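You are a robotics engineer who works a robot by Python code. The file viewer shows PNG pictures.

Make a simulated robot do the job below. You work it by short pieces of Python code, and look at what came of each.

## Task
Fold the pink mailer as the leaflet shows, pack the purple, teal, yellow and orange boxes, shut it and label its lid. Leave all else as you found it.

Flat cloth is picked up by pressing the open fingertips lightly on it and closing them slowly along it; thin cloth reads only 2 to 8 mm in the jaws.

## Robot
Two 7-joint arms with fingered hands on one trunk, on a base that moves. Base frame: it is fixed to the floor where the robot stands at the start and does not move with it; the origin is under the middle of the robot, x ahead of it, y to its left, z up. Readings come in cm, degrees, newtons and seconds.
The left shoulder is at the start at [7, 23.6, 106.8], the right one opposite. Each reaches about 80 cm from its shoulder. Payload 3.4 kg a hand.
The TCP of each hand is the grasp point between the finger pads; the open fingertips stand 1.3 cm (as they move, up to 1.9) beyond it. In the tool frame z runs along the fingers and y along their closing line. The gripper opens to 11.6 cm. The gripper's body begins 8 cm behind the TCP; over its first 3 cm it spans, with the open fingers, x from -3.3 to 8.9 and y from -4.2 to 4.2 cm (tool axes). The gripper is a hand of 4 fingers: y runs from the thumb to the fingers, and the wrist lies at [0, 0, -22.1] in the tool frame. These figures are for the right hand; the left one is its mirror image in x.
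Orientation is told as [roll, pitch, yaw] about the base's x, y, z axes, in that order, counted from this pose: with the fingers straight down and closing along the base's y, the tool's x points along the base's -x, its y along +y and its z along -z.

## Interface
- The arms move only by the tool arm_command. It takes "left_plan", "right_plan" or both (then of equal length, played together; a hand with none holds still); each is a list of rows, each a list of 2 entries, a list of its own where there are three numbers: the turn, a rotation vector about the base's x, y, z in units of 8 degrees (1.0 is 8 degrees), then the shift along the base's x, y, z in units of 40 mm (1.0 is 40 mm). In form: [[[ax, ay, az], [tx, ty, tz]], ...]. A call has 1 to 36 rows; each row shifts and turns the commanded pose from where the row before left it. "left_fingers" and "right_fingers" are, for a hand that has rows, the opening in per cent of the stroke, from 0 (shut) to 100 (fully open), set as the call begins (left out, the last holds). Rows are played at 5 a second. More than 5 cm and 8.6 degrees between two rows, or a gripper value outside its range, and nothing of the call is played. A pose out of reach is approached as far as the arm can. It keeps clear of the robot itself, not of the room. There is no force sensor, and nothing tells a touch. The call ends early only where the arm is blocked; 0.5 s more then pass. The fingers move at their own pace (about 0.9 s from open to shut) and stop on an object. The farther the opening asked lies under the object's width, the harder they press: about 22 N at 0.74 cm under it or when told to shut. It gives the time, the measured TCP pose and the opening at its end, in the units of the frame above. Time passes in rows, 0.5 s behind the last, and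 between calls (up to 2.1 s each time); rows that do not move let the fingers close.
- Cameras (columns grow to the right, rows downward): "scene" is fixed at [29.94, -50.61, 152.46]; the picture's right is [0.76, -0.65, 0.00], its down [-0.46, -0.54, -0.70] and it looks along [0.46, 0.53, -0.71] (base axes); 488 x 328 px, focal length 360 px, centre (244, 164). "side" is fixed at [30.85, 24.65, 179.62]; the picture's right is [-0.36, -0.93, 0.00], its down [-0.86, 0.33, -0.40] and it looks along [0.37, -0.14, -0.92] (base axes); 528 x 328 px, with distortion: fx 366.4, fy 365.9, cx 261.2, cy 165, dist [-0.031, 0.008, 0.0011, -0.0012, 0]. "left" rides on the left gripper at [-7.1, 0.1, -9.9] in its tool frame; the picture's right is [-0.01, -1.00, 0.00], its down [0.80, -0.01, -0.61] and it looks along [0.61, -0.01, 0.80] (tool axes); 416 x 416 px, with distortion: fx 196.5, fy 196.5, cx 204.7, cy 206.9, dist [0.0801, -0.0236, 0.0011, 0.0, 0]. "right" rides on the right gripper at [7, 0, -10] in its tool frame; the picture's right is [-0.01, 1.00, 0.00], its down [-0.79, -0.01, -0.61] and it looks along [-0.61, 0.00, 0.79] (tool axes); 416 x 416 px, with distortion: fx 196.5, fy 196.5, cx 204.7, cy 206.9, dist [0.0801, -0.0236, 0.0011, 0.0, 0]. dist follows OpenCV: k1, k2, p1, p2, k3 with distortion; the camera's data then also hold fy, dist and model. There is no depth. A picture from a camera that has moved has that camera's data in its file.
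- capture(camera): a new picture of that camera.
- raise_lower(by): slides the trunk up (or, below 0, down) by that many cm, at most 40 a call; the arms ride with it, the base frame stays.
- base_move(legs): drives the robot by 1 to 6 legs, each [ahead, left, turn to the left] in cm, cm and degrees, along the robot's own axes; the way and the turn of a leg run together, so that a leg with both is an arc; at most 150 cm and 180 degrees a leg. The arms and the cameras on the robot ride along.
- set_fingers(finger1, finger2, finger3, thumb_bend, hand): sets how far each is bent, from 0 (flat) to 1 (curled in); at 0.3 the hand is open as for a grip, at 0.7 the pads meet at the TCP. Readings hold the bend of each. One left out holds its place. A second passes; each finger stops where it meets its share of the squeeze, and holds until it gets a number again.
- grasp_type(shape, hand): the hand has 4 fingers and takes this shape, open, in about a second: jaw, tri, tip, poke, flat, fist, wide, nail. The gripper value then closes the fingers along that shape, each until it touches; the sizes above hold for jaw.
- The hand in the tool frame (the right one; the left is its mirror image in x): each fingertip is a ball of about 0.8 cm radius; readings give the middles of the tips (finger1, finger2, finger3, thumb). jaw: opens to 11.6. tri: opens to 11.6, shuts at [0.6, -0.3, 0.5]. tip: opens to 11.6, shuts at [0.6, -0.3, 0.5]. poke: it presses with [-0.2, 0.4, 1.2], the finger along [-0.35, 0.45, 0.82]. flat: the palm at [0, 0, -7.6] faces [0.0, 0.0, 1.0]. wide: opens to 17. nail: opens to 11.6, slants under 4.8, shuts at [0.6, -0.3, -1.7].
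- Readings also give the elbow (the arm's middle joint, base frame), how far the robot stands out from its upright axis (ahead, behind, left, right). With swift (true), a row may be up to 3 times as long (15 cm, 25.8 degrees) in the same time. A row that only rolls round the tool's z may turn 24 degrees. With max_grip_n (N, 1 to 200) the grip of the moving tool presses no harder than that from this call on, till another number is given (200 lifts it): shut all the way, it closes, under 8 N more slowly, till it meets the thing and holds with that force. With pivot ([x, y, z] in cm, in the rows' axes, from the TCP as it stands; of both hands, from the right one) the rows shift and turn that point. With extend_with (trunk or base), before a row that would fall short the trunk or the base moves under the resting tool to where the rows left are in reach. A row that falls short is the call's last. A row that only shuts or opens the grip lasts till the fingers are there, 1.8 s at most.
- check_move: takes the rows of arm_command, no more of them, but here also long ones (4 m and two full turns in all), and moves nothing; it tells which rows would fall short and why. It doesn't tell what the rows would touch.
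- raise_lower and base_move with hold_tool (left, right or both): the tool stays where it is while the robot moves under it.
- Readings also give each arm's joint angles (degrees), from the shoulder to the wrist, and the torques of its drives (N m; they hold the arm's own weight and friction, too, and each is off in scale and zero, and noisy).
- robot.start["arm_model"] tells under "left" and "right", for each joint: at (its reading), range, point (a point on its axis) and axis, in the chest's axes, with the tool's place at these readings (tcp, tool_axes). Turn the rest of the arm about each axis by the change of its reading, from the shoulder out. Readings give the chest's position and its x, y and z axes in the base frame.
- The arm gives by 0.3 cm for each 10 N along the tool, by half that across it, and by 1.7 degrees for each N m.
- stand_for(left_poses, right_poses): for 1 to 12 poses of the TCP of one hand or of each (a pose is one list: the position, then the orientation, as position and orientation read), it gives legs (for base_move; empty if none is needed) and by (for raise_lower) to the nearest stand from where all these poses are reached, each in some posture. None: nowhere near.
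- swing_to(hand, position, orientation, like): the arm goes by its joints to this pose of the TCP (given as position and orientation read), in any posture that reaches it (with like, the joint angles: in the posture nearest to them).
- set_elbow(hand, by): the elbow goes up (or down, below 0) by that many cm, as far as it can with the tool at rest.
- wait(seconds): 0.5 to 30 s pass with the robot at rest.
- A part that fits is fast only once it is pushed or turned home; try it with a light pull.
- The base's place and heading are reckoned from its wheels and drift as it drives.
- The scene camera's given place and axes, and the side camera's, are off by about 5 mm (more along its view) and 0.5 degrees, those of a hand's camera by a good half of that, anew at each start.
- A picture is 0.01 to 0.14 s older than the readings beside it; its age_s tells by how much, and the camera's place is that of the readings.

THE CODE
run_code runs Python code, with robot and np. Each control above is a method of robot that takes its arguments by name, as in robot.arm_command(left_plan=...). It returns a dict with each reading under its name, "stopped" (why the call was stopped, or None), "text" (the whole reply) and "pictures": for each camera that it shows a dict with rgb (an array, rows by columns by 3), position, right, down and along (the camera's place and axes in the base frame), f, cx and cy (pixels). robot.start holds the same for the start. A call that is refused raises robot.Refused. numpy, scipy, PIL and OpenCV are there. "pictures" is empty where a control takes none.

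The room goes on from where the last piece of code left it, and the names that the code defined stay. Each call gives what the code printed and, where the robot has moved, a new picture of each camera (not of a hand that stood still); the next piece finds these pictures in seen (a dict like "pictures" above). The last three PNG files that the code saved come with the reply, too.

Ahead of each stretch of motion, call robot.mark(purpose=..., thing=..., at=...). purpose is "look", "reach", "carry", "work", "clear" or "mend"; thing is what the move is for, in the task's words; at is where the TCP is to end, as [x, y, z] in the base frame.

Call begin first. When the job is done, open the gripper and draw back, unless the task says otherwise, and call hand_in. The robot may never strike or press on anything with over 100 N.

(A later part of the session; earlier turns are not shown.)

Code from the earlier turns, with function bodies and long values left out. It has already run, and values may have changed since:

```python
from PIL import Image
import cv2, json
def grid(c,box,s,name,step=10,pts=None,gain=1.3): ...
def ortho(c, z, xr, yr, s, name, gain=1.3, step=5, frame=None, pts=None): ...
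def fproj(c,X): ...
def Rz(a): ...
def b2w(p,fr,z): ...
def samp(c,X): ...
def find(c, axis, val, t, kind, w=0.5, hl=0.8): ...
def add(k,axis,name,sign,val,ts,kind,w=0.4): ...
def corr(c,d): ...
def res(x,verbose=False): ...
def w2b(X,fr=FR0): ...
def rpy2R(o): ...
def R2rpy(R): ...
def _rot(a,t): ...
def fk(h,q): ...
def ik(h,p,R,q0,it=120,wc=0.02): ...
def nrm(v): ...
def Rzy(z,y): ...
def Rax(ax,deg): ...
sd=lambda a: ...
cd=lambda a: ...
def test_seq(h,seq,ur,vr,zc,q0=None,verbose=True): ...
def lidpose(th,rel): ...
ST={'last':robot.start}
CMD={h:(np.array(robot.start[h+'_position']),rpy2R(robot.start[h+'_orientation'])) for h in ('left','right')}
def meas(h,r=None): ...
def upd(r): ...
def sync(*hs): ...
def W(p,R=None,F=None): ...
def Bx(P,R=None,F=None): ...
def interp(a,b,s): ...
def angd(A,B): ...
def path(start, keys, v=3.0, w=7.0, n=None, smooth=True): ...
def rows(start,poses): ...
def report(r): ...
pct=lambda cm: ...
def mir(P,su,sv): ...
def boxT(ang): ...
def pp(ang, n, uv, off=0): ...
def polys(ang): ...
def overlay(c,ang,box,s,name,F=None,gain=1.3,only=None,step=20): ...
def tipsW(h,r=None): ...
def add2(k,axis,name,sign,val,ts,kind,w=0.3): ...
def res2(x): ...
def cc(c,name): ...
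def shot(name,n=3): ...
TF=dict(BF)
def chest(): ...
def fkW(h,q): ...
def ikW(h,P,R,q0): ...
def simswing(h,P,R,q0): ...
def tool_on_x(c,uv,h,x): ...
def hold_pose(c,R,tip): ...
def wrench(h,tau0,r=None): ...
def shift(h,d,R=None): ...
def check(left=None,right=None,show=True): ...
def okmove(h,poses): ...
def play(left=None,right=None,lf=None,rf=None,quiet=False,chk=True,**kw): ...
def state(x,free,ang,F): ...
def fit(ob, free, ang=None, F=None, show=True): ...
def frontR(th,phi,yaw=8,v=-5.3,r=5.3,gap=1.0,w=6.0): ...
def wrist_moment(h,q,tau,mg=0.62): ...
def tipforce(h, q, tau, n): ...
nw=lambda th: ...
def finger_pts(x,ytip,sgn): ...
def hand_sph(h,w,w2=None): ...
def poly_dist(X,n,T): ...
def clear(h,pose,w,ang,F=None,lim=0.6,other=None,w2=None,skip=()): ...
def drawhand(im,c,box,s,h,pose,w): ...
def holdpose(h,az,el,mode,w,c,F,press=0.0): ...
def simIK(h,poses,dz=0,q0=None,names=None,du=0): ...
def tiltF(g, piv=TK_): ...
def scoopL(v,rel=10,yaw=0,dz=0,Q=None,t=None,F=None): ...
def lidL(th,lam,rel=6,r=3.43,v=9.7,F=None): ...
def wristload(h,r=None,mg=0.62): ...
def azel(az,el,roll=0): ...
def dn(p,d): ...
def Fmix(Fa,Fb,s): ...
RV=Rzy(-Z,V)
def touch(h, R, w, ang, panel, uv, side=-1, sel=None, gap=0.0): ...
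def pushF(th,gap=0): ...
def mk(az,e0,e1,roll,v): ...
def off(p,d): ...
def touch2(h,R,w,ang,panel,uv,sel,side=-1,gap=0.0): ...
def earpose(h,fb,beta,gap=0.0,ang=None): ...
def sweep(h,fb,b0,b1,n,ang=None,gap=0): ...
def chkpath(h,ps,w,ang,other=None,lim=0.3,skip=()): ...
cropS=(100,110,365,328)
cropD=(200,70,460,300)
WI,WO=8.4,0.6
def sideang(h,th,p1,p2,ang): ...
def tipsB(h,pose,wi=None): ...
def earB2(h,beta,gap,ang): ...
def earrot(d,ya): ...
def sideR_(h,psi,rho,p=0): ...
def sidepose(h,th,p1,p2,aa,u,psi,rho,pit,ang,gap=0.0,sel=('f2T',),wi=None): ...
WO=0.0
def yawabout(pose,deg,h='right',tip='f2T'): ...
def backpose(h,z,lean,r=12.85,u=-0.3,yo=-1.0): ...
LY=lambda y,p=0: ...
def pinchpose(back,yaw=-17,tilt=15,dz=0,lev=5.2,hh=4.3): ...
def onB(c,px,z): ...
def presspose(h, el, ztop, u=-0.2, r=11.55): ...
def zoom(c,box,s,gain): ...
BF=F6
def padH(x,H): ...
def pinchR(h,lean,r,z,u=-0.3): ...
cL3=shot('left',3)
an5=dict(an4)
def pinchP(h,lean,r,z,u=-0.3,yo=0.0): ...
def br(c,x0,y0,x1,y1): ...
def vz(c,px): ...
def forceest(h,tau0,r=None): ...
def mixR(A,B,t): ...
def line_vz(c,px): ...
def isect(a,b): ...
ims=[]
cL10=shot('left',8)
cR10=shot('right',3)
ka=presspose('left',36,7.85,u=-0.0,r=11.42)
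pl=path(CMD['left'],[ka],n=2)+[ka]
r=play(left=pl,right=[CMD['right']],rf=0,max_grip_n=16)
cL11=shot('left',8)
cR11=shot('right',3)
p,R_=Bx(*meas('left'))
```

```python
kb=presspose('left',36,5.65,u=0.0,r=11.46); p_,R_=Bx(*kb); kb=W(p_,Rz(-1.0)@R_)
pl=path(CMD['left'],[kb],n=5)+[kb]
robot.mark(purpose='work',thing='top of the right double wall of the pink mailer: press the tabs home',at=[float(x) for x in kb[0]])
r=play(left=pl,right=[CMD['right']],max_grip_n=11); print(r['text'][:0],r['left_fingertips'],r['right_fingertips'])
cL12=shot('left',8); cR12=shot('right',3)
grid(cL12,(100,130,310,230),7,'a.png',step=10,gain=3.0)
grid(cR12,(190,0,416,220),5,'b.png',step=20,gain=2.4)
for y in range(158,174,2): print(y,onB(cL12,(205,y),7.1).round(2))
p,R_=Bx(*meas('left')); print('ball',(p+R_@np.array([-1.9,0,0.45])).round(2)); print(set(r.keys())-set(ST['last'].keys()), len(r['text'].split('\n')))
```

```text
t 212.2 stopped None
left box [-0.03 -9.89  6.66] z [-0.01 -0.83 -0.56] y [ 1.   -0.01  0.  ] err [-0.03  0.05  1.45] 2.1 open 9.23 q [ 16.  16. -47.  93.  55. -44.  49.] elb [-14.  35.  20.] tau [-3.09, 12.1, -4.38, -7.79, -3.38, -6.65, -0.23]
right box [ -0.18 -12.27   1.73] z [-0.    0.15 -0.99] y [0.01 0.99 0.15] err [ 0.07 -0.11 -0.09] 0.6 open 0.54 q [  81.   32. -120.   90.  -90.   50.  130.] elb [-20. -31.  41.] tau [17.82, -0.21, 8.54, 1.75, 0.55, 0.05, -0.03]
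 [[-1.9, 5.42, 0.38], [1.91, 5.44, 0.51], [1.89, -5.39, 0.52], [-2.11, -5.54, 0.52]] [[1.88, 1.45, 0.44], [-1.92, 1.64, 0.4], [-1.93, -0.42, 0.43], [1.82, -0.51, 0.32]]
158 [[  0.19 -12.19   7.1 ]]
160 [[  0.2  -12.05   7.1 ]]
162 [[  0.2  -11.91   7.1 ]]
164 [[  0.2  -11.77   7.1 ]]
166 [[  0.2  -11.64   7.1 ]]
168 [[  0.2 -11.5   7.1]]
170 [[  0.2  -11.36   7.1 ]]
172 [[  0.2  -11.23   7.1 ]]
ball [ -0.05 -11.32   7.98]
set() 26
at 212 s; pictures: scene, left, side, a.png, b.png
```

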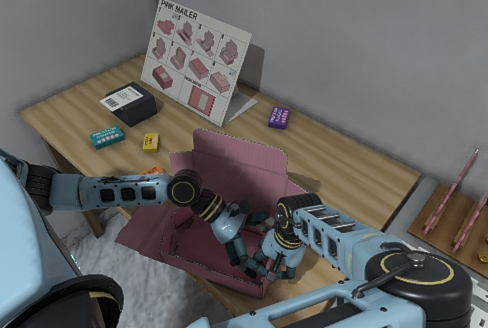

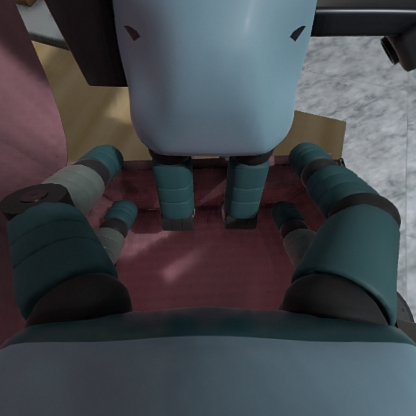

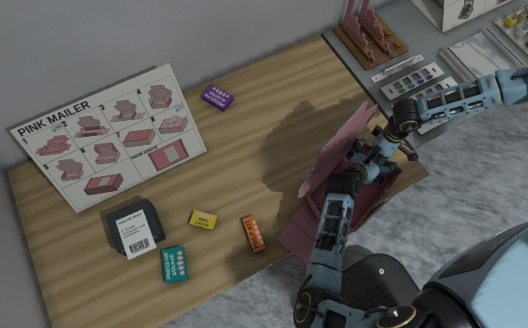

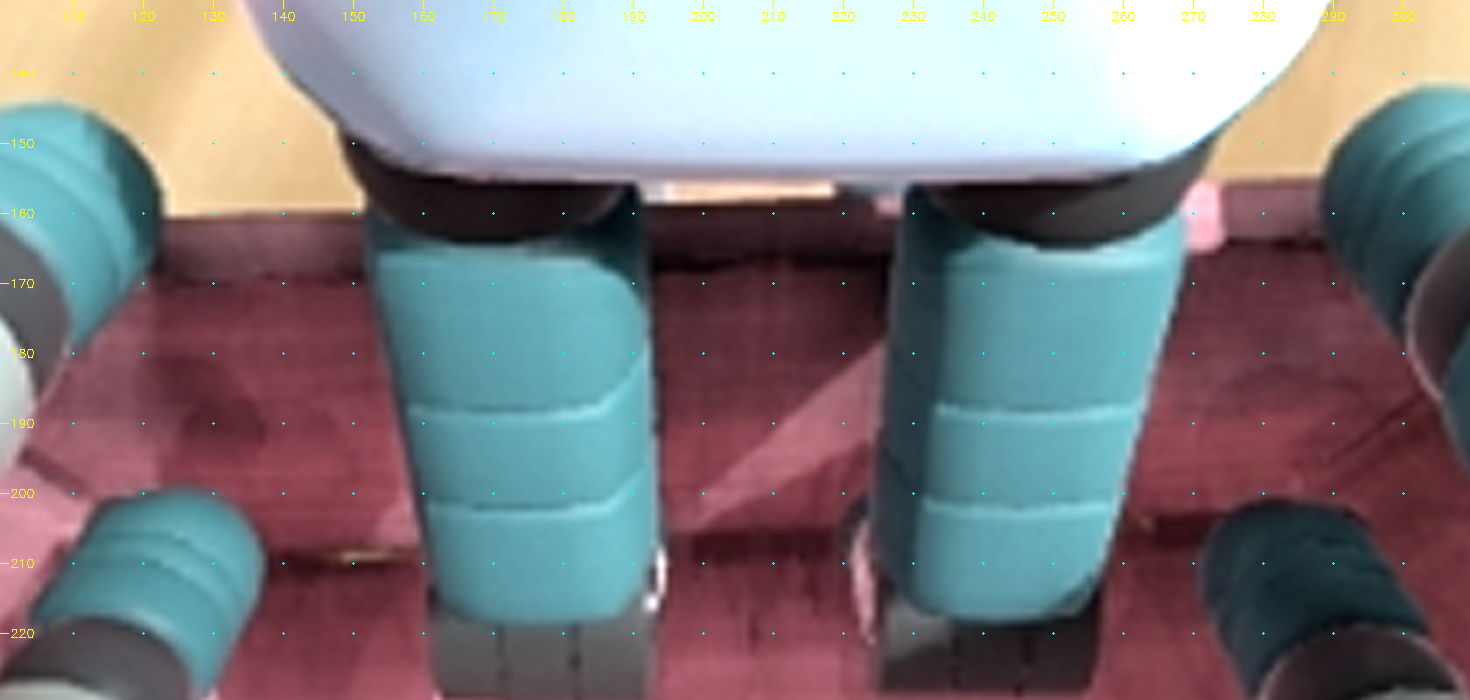

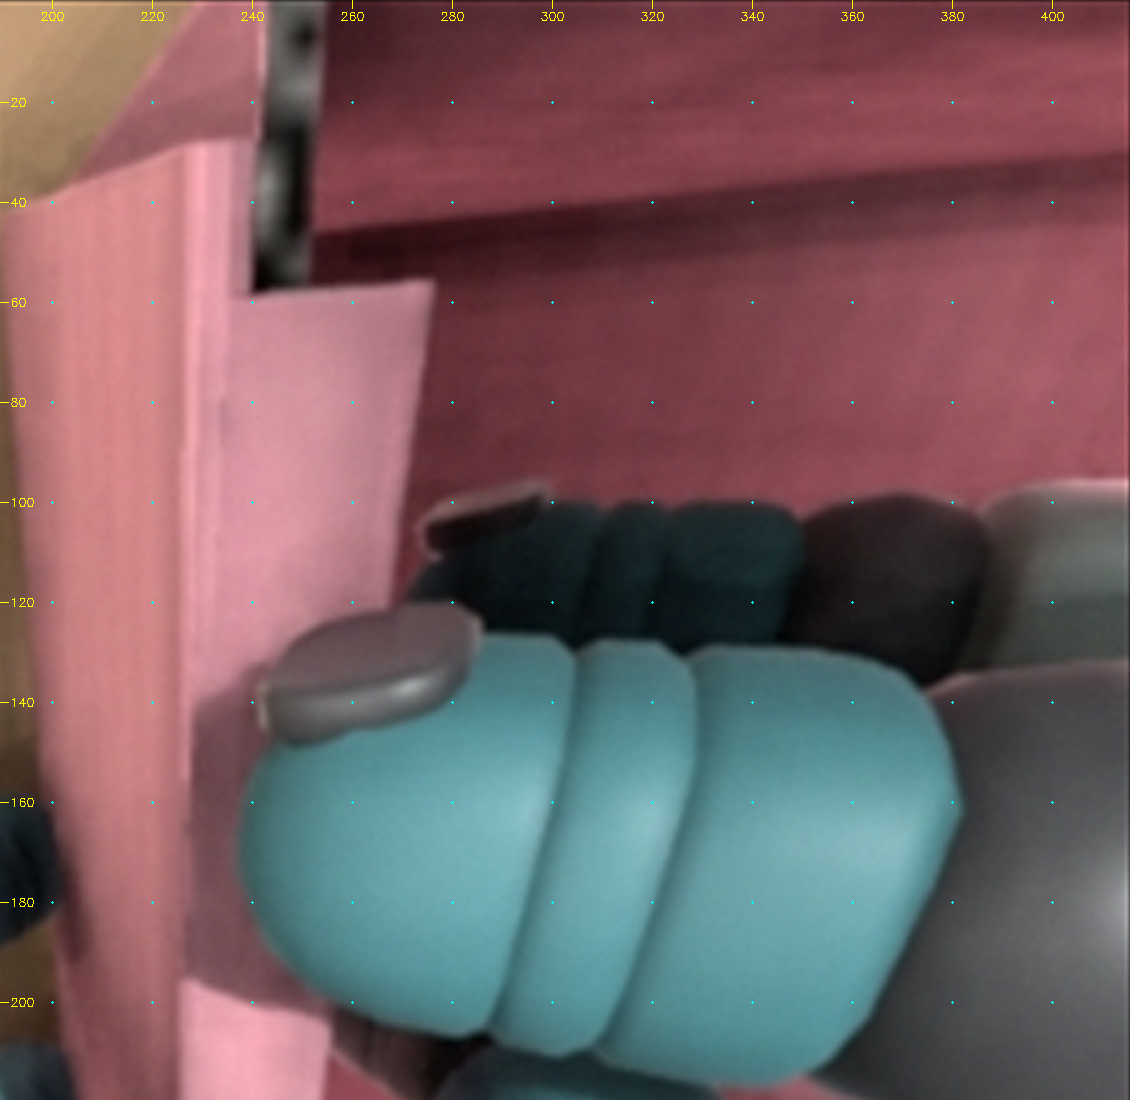

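```python
robot.mark(purpose='work',thing='right inner wall of the pink mailer: let the tabs drop into the slots',at=[float(x) for x in CMD['right'][0]])
r=robot.set_fingers(finger1=0.61,finger2=0.61,hand='right'); upd(r); report(r); print(r['text'])
cL13=shot('left',8); cR13=shot('right',3)
grid(cL13,(100,130,310,230),7,'a.png',step=10,gain=3.0)
grid(cR13,(190,0,416,220),5,'b.png',step=20,gain=2.4)
p,R_=Bx(*meas('left')); print('ball',(p+R_@np.array([-1.9,0,0.45])).round(2))
```

```text
t 213.4 stopped None
left box [  0.03 -10.04   6.65] z [-0.01 -0.83 -0.56] y [ 1.   -0.01 -0.01] err [ 0.03 -0.1   1.44] 2.3 open 9.19 q [ 16.  16. -47.  92.  55. -44.  50.] elb [-14.  35.  21.] tau [-3.52, 13.32, -4.1, -7.68, -3.77, -6.55, -0.63]
right box [ -0.24 -12.25   1.85] z [-0.    0.15 -0.99] y [0.01 0.99 0.15] err [ 0.01 -0.09  0.03] 0.5 open 1.3 q [  82.   32. -120.   90.  -90.   50.  130.] elb [-20. -31.  41.] tau [16.59, -0.52, 8.01, 1.46, 0.45, -0.11, -0.01]
clock: 213.4
left_position: [61.35, -22.67, 82.72]
left_orientation: [-1.3, -56.1, -63.2]
left_opening: 9.19
left_shape: jaw
left_bend: [0.38, 0.38, 0.39, 0.38]
left_fingertips: [[-1.87, 5.42, 0.49], [1.91, 5.44, 0.51], [1.89, -5.39, 0.52], [-1.9, -5.51, 0.44]]
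left_joint angles: [15.5, 15.5, -47.0, 92.4, 54.9, -44.0, 49.9]
left_joint torques: [-3.52, 13.32, -4.1, -7.68, -3.77, -6.55, -0.63]
left_elbow: [28.54, 11.62, 96.68]
right_position: [62.08, -24.78, 77.92]
right_orientation: [8.9, 0.3, 25.7]
right_opening: 1.3
right_shape: fingers
right_bend: [0.61, 0.61, 0.71, 0.71]
right_fingertips: [[1.96, 2.2, 0.39], [-1.97, 2.07, 0.46], [-1.91, -0.43, 0.54], [1.8, -0.66, 0.38]]
right_joint angles: [81.5, 32.1, -119.6, 90.0, -90.2, 50.4, 129.7]
right_joint torques: [16.59, -0.52, 8.01, 1.46, 0.45, -0.11, -0.01]
right_elbow: [52.65, -50.35, 116.81]
trunk travel left (down, up): [-72.7, 21.3]
robot x, y, heading: [16.78, -19.0, 8.2]
stands out: [50.2, 26.3, 36.1, 43.7]
chest position: [16.88, -19.06, 122.05]
chest axes: [[0.9901, 0.1404, 0.0003], [-0.1404, 0.9901, 0.0001], [-0.0003, -0.0001, 1.0]]
ball [  0.04 -11.47   7.97]
at 213 s; pictures: scene, right, side, a.png, b.png
```

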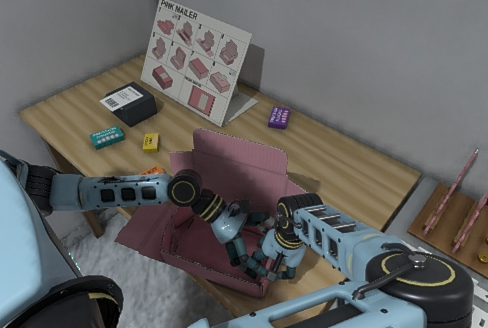

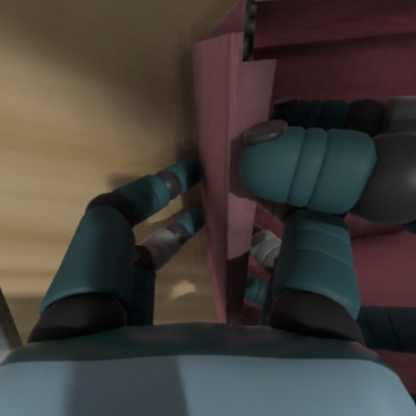

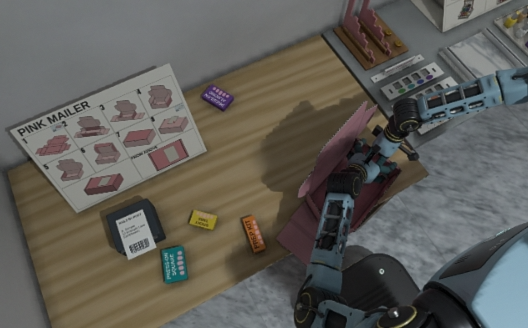

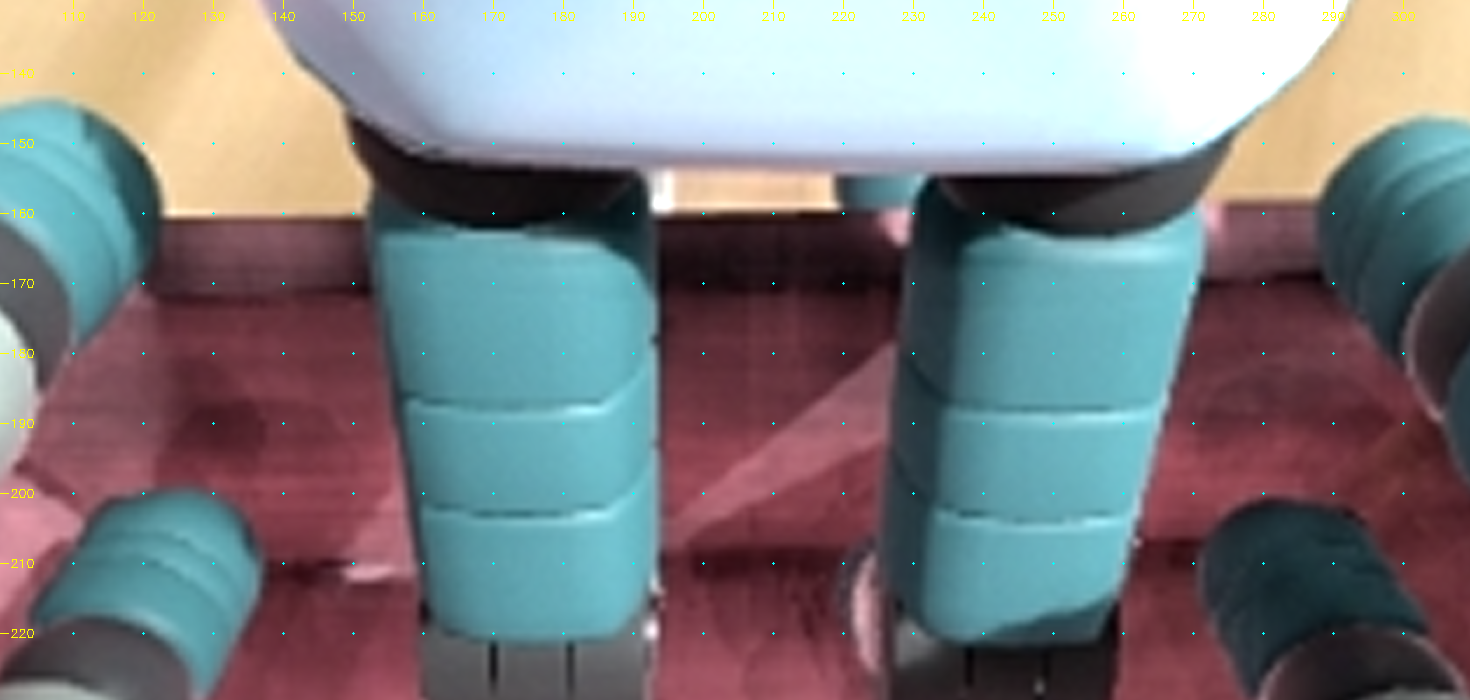

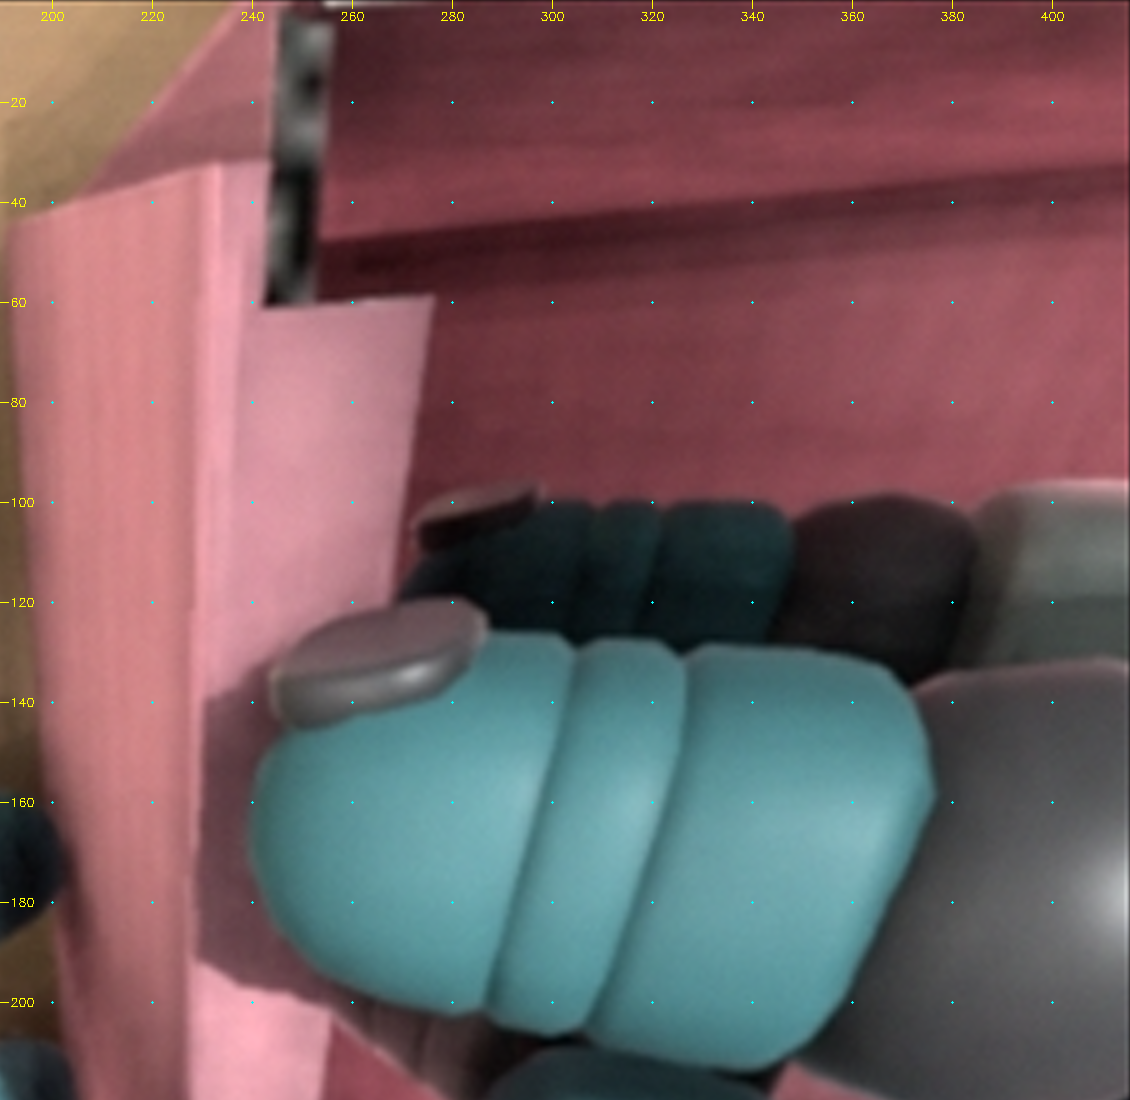

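```python
kup=(CMD['left'][0]+Rz(BF['a'])@np.array([0,0.9,3.1]),CMD['left'][1])
pl=path(CMD['left'],[(CMD['left'][0]+np.array([0,0,1.9]),CMD['left'][1],1.0),kup],n=3)
robot.mark(purpose='clear',thing='top of the right double wall of the pink mailer',at=[float(x) for x in kup[0]])
r=play(left=pl,max_grip_n=200); print(r['right_fingertips'])
cL14=shot('left',8); cR14=shot('right',3)
grid(cL14,(100,130,310,230),7,'a.png',step=10,gain=3.0)
grid(cR14,(190,0,416,220),5,'b.png',step=20,gain=2.4)
for px in [(205,198),(205,200),(205,202),(205,204)]: print(px,onB(cL14,px,0.12).round(2))
for px in [(205,158),(205,168)]: print(px,onB(cL14,px,7.1).round(2))
```

```text
t 214.5 stopped None
left box [-0.09 -9.15  8.4 ] z [-0.01 -0.81 -0.59] y [ 1.   -0.01  0.  ] err [-0.09 -0.12  0.09] 0.5 open 9.21 q [ 15.  17. -46.  99.  51. -48.  55.] elb [-14.  36.  20.] tau [7.46, -2.67, 1.65, 5.86, 0.54, 0.82, 0.06]
right box [ -0.17 -12.23   1.86] z [-0.    0.16 -0.99] y [0.01 0.99 0.16] err [ 0.08 -0.07  0.04] 0.3 open 1.15 q [  82.   32. -120.   91.  -90.   50.  130.] elb [-20. -31.  41.] tau [16.3, -0.16, 7.4, 0.25, 0.08, 0.03, -0.01]
[[1.81, 2.16, 0.45], [-1.9, 2.09, 0.52], [-1.93, -0.45, 0.44], [1.73, -0.47, 0.33]]
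(205, 198) [[ -0.01 -11.64   0.12]]
(205, 200) [[ -0.01 -11.42   0.12]]
(205, 202) [[ -0.01 -11.2    0.12]]
(205, 204) [[ -0.   -10.98   0.12]]
(205, 158) [[  0.03 -12.22   7.1 ]]
(205, 168) [[  0.04 -11.43   7.1 ]]
at 215 s; pictures: scene, left, side, a.png, b.png
```

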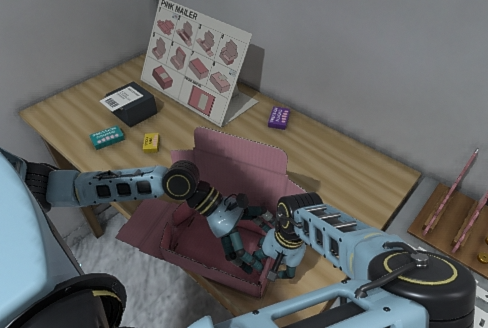

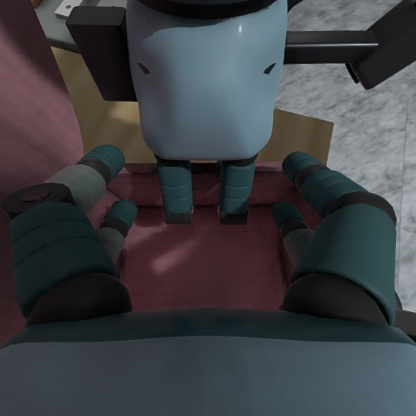

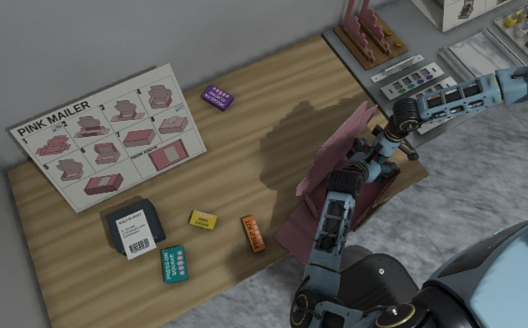

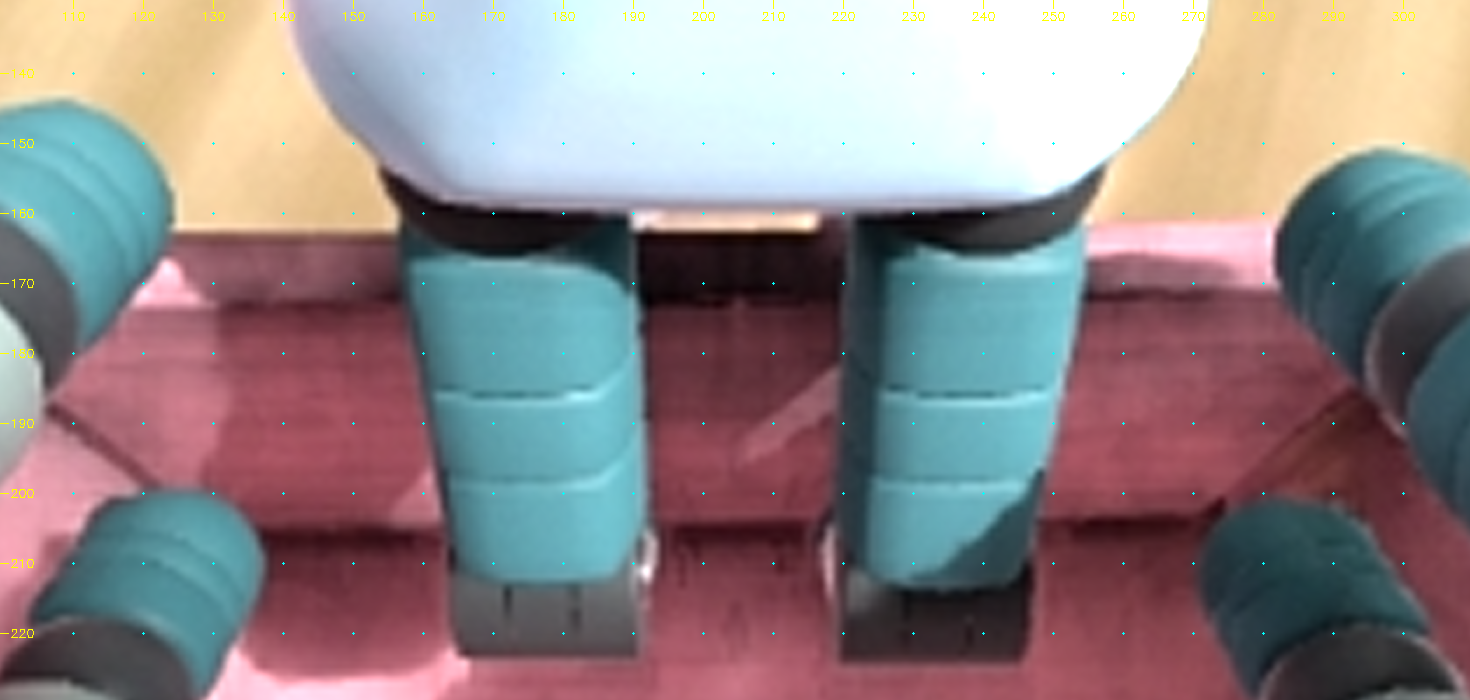

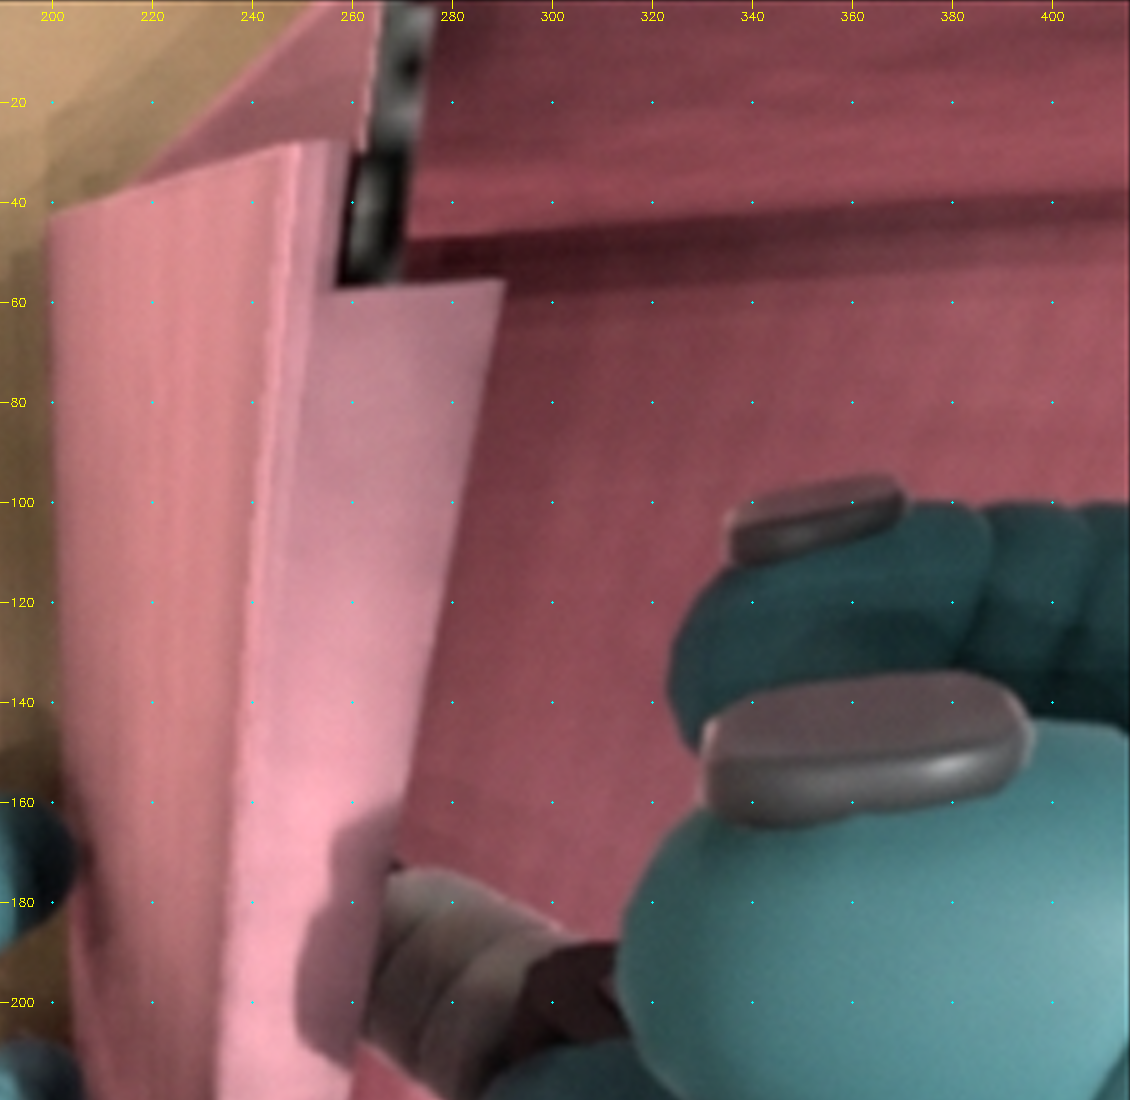

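```python
cS4=shot('scene',4); cD4=shot('side',4)
an7=dict(an5); an7.update(front=84,back=88,sideR=90,spineR=90,innerR=90,earFL=73,earBL=71)
ob=[(cR14,'sideR',((-7.8,-11.92,-0.1),(-7.8,-18.87,-0.1)),[(200,43),(225,35),(247,28)]),
    (cR14,'sideR',((-7.8,-18.87,0.1),(7.8,-18.87,0.1)),[(259.5,29),(257,56)]),
    (cR14,'front',((-7.7,-11.64,0),(-14.6,-11.64,0)),[(219,35),(237,17),(253,1)]),
    (cR14,'base',((-7.6,-11,0.1),(-7.6,0,0.1)),[(272,47.5),(330,43),(400,38.5)]),
    (cL14,'sideR',((-7.8,-18.95,-0.1),(7.8,-18.95,-0.1)),[(130,163),(205,162.4),(275,161.3)])]
a_,F_=fit(ob,['du','dv','yaw','sideR','front'],ang=an7)
a=overlay(cS4,a_,cropS,3.5,None,F=F_,only=['base','front','back','lid','tuck','sideL','innerL','earFL','earBL']); b=overlay(cD4,a_,cropD,3.5,None,F=F_,only=['base','front','back','lid','tuck','sideL','innerL','dustR','dustL'])
H=max(a.shape[0],b.shape[0]); Image.fromarray(np.hstack([padH(a,H),padH(b,H)])).save('a.png')
print(Bx(F_['o'],F=TF),F_['a']-TF['a'])
```

```text
{'du': (-0.04, 0.06), 'dv': (0.21, 0.14), 'yaw': (0.46, 0.27), 'sideR': (89.09, 1.18), 'front': (83.9, 1.12)} res [-0.1 -0.2 -0.2  0.3 -0.1  0.1  0.  -0.   0.9  0.3 -0.  -0.2 -0.2 -0.4]
[-3.46  0.24  0.  ] 18.829289419895705
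at 215 s; pictures: a.png
```

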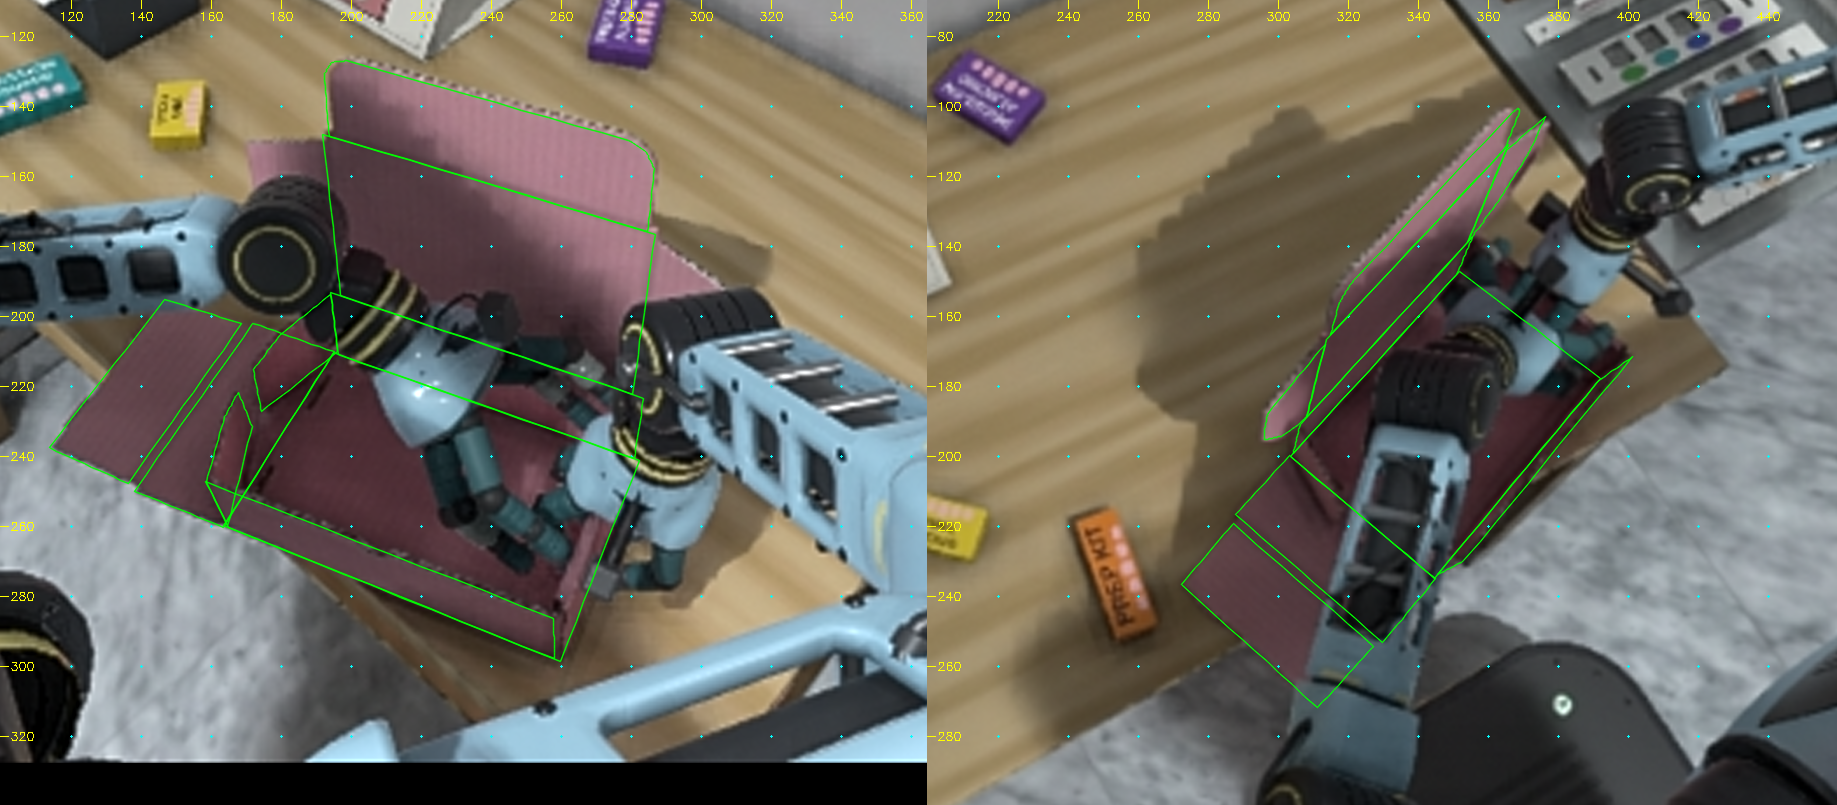

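```python
BF['o']=F_['o'].copy(); BF['a']=float(F_['a'])-0.15; an7=a_; an7.update(sideR=90)
Rhold=W(np.array([-0.2,-3.3,0.75]),RV); Rhold_m=W(np.array([-0.2,-3.3,1.45]),RV)
KS=[(0,0,0,8.5,-2.7,78,6,0),(15,0,0,10,-2.2,80,11,0),(30,0,0,11.3,-1.2,83,19,0),(45,0,0,12.3,0.3,87,29,0),(60,0,0,12.9,1.3,90,40,0),(75,0,0,13.2,1.7,90,50,0),(90,0,0,13.3,1.7,90,60,0),(94,15,12,13.1,1.6,90,60,0),(93,40,12,12.6,1.6,90,60,0)]
LK=[]
for k in KS:
    ps,nm,a=sidepose('left',*k,an7); LK.append(ps)
    print(k,Bx(ps[0]).round(1),nm,clear('left',ps,WI,a,w2=WO,lim=0.7,other=(Rhold_m,11.6)))
```

```text
(0, 0, 0, 8.5, -2.7, 78, 6, 0) [-4.7 21.  -7.2] f2p {'innerL': ('f2p', 0.0), 'table': ('f2T', 0.4)}
(15, 0, 0, 10, -2.2, 80, 11, 0) [-4.2 23.  -3.6] f1p {'innerL': ('f1p', -0.0)}
(30, 0, 0, 11.3, -1.2, 83, 19, 0) [-3.1 24.1  0.1] f1n {'innerL': ('f1n', 0.0), 'table': ('f3T', 0.2)}
(45, 0, 0, 12.3, 0.3, 87, 29, 0) [-1.6 24.1  3.8] f1n {'innerL': ('f1n', -0.0)}
(60, 0, 0, 12.9, 1.3, 90, 40, 0) [-0.6 22.9  7.1] f1n {'innerL': ('f2n', 0.0)}
(75, 0, 0, 13.2, 1.7, 90, 50, 0) [-0.2 20.6  9.6] f1n {'innerL': ('f1n', 0.0)}
(90, 0, 0, 13.3, 1.7, 90, 60, 0) [-0.2 17.6 11.2] f1n {'innerL': ('f2n', 0.0)}
(94, 15, 12, 13.1, 1.6, 90, 60, 0) [-0.3 14.  10.8] f1n {'innerL': ('f1n', 0.0)}
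(93, 40, 12, 12.6, 1.6, 90, 60, 0) [-0.3 12.2  9.1] f1n {'sideL': ('f3n', 0.6), 'spineL': ('f3n', 0.6), 'innerL': ('f1n', -0.0)}
at 215 s; pictures: none, as the robot has not moved
```

```python
sL=CMD['left']; Rst=sideR_('left',78,10,0)
kA=(W(np.array([-0.6,-1.5,11.0])),mixR(sL[1],Rst,0.12))
keysL=[(W(np.array([-6.5,11,13.0])),mixR(sL[1],Rst,0.5)),(W(np.array([-12.3,22,4.0])),mixR(sL[1],Rst,0.85)),(W(np.array([-12.2,23,-5.5])),Rst),(W(np.array([-9.5,22.3,-8.2])),sideR_('left',78,8,0)),(LK[0][0]+np.array([0,0,-0.7]),LK[0][1],2.4)]
pA=path(sL,[kA],n=3); pB=path(kA,keysL,v=3.6,w=7.9); print(len(pB))
sR=CMD['right']; kRa=W(np.array([-0.2,-11.3,4.2]),RV)
rA=path(sR,[kRa],n=3); rB=path(kRa,[W(np.array([-0.2,-10.2,8.6]),RV),W(np.array([-0.2,-4.2,8.8]),RV),W(np.array([-0.2,-3.3,2.6]),RV),(*Rhold,0.7)],v=2.2); print(len(rB))
for i,p in enumerate(pA): print('A',i,clear('left',p,9.2,an7,lim=0.6,other=(rA[i],11.6)),clear('right',rA[i],11.6,an7,lim=0.6))
for i,p in enumerate(pB):
    rr=rB[min(i,len(rB)-1)]; c=clear('left',p,WI,an7,w2=WO,lim=0.8,other=(rr,11.6)); c2=clear('right',rr,11.6,an7,lim=0.5)
    if c or (c2 and i<len(rB)): print('B',i,Bx(p[0]).round(1),c,c2)
pC=path(pB[-1],LK[1:7],v=1.8,w=5); print(len(pC))
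print(okmove('left',pA+pB)); simIK('left',[kA]+[k[:2] for k in keysL]+LK); simIK('right',[kRa,Rhold])
print(okmove('left',[kA]+[k[:2] for k in keysL]+LK))
```

```text
17
11
A 0 {'hand': ('f1T', 'body', 1.6)} {}
A 1 {} {}
A 2 {} {}
B 4 [-6.5 11.  13. ] {} {'spineR': ('f3T', 0.5), 'innerR': ('f3T', 0.5)}
B 5 [-7.9 13.7 12.4] {} {'earFR': ('thn', 0.2), 'sideR': ('f3n', 0.5), 'spineR': ('f3T', -0.0), 'innerR': ('thn', -0.2)}
B 6 [-9.6 16.6 10.7] {} {'earFR': ('thn', 0.4), 'earBR': ('f3n', 0.4), 'innerR': ('f3n', 0.1)}
B 7 [-11.1  19.3   8.3] {} {'innerR': ('f3n', 0.2)}
B 8 [-12.1  21.3   5.7] {} {'base': ('f1T', 0.4), 'innerR': ('f3n', 0.2)}
B 9 [-12.3  22.2   3. ] {} {'base': ('f1T', -0.3), 'innerR': ('f3n', 0.3), 'table': ('f1T', -0.1)}
B 10 [-12.3  22.6  -0.6] {} {'base': ('f1T', -0.6), 'innerR': ('f3T', 0.4), 'table': ('f1T', -0.4)}
B 12 [-11.   22.7  -7.4] {'innerL': ('f2p', 0.4)} {'base': ('f1T', -0.6), 'innerR': ('f3T', 0.4), 'table': ('f1T', -0.4)}
B 16 [-4.7 21.  -7.9] {'innerL': ('f2p', 0.7), 'table': ('f2T', 0.6)} {'base': ('f1T', -0.6), 'innerR': ('f3T', 0.4), 'table': ('f1T', -0.4)}
14
ok
left 0 err 0.0 0.0 q [  9.  34. -43. 113.  62. -43.  41.] elb [-31.  38.  23.] wr [-10.  16.  23.]
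left 1 err 0.0 0.0 q [-29.  54. -17. 126. 107. -34. -41.] elb [-43.  45.  30.] wr [-19.  28.  21.]
left 2 err 0.0 0.0 q [ -40.   23.    9.   99.  107.  -82. -106.] elb [-51.  35.  25.] wr [-26.  39.   9.]
left 3 err 0.0 0.0 q [ -21.   23.   -2.   64.  108.  -88. -137.] elb [-43.  34.  21.] wr [-24.  40.  -2.]
left 4 err 0.0 0.0 q [  -6.   21.   -6.   42.  107.  -93. -145.] elb [-37.  33.  20.] wr [-21.  40.  -5.]
left 5 err 0.0 0.0 q [ -14.    8.   18.   51.  105.  -85. -140.] elb [-41.  28.  19.] wr [-26.  38.  -6.]
left 6 err 0.0 0.0 q [ -16.    7.   18.   54.  105.  -84. -138.] elb [-42.  28.  19.] wr [-26.  38.  -5.]
left 7 err 0.0 0.0 q [ -25.   10.   17.   74.  104.  -80. -127.] elb [-46.  29.  21.] wr [-25.  40.   1.]
left 8 err 0.0 0.0 q [ -31.   15.   17.   91.   99.  -76. -114.] elb [-48.  31.  22.] wr [-23.  41.   7.]
left 9 err 0.0 0.0 q [-33.  21.  17. 106.  90. -73. -97.] elb [-49.  34.  23.] wr [-20.  41.  14.]
left 10 err 0.0 0.0 q [-33.  32.  12. 118.  81. -71. -77.] elb [-47.  39.  25.] wr [-17.  38.  21.]
left 11 err 0.0 0.0 q [-28.  48.   3. 127.  73. -64. -54.] elb [-43.  44.  28.] wr [-15.  33.  27.]
left 12 err 0.0 0.0 q [ -4.  64. -24. 132.  66. -62. -28.] elb [-35.  48.  33.] wr [-13.  27.  30.]
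left 13 err 0.0 0.0 q [ 11.  60. -39. 130.  62. -62. -21.] elb [-32.  47.  32.] wr [-12.  24.  30.]
left 14 err 0.0 0.0 q [ 17.  58. -48. 126.  59. -60. -19.] elb [-30.  46.  31.] wr [-11.  22.  28.]
right 0 err 0.0 0.0 q [  62.   33.  -90.   94. -115.   77.  136.] elb [-15. -36.  34.] wr [ -0. -11.  26.]
right 1 err 0.0 0.0 q [  56.   20.  -90.   87. -122.   77.  142.] elb [-14. -30.  31.] wr [-3. -3. 23.]
ok
at 215 s; pictures: scene, side
```

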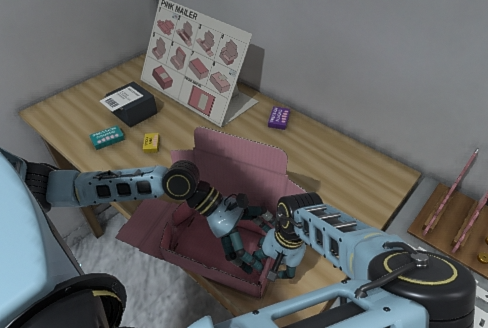

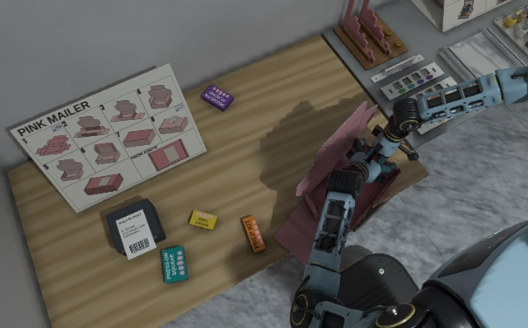

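```python
Rhold=W(np.array([-0.2,-3.0,0.7]),RV); Rhold_m=W(np.array([-0.2,-3.0,1.45]),RV)
for th in (90,95):
    print(th,[clear('right',Rhold_m,11.6,sideang('left',th,p1,p2,an7),lim=1.5,skip=('base','innerR','sideR','spineR','earFR','earBR')).get('innerL') for p1,p2 in [(45,20),(55,35),(60,50),(65,60),(65,75),(65,90)]])
rB=path(kRa,[W(np.array([-0.2,-10.0,9.3]),RV),W(np.array([-0.2,-3.9,9.5]),RV),W(np.array([-0.2,-2.9,3.0]),RV),(*Rhold,0.75)],v=2.3); print(len(rB))
chkpath('right',rB,11.6,an7,lim=0.5)
for k in [(6.2,30),(4.8,20),(4.0,9),(3.7,0)]:
    bp=backpose('left',*k); print(k,Bx(bp[0]).round(1),clear('left',bp,WI,sideang('left',90,65,100,an7),w2=WO,lim=0.3,other=(Rhold_m,11.6)),tipsB('left',bp))
```

```text
90 [None, ('f1p', 1.4), ('f1d', 1.3), None, None, None]
95 [None, ('f1p', 0.5), ('f1d', 0.7), ('f1d', 1.4), None, None]
11
  row 5 [-0.2  -3.37  7.96] {'spineR': ('f3n', 0.2), 'innerR': ('f3n', 0.2)}
  row 8 [-0.2  -2.9   1.82] {'base': ('f1T', 0.4)}
  row 9 [-0.2  -2.93  1.02] {'base': ('f1T', -0.4), 'table': ('f1T', -0.2)}
  row 10 [-0.2 -3.   0.7] {'base': ('f1T', -0.7), 'table': ('f1T', -0.5)}
(6.2, 30) [-0.3 12.2  7.1] {'earFL': ('thT', 0.1), 'earBL': ('f3T', 0.2), 'sideL': ('thT', -0.1), 'spineL': ('thT', 0.1)} {'f1': [-2.2, 7.7, 9.2], 'f2': [1.6, 7.7, 9.2], 'f3': [1.6, 12.7, 6.3], 'th': [-2.2, 12.7, 6.3]}
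(4.8, 20) [-0.3 12.1  5.6] {'earFL': ('thT', 0.1), 'earBL': ('f3T', 0.1), 'sideL': ('f3T', -0.2)} {'f1': [-2.2, 7.2, 6.9], 'f2': [1.6, 7.2, 6.9], 'f3': [1.6, 12.7, 4.9], 'th': [-2.2, 12.7, 4.9]}
(4.0, 9) [-0.3 11.9  4.7] {'earFL': ('thT', 0.1), 'earBL': ('f3T', 0.1), 'sideL': ('f3T', -0.2)} {'f1': [-2.2, 6.9, 4.9], 'f2': [1.6, 6.9, 4.9], 'f3': [1.6, 12.7, 4.0], 'th': [-2.2, 12.7, 4.0]}
(3.7, 0) [-0.3 11.9  4.2] {'earFL': ('thT', 0.1), 'earBL': ('f3T', 0.1), 'sideL': ('f3T', -0.2)} {'f1': [-2.2, 6.9, 3.7], 'f2': [1.6, 6.9, 3.7], 'f3': [1.6, 12.7, 3.7], 'th': [-2.2, 12.7, 3.7]}
at 215 s; pictures: none, as the robot has not moved
```

```python
rA=path(sR,[kRa],n=2)
robot.mark(purpose='clear',thing='right double wall of the pink mailer',at=[float(x) for x in kRa[0]])
r=play(left=pA,right=rA,rf=100,max_grip_n=200)
cL15=shot('left',4); cR15=shot('right',4)
grid(cL15,(70,60,350,220),5,'a.png',step=20,gain=2.4); grid(cR15,(0,0,416,416),2.4,'b.png',step=20,gain=1.9)
```

```text
t 216.3 stopped None
left box [-0.33 -1.68 10.98] z [ 0.   -0.85 -0.53] y [ 0.98 -0.11  0.18] err [ 0.27 -0.18 -0.02] 0.4 open 9.04 q [  9.  35. -43. 114.  61. -42.  42.] elb [-14.  45.  23.] tau [6.44, 0.52, 2.44, 5.26, 0.46, 0.76, 0.12]
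right box [ -0.08 -11.49   4.15] z [ 0.  0. -1.] y [0.01 1.   0.  ] err [ 0.12 -0.19 -0.05] 0.4 open 11.62 q [  87.   27. -122.   95.  -97.   57.  142.] elb [-19. -30.  43.] tau [16.47, -0.71, 7.36, 0.57, -0.02, 0.02, 0.04]
at 216 s; pictures: scene, right, left, side, a.png, b.png
```

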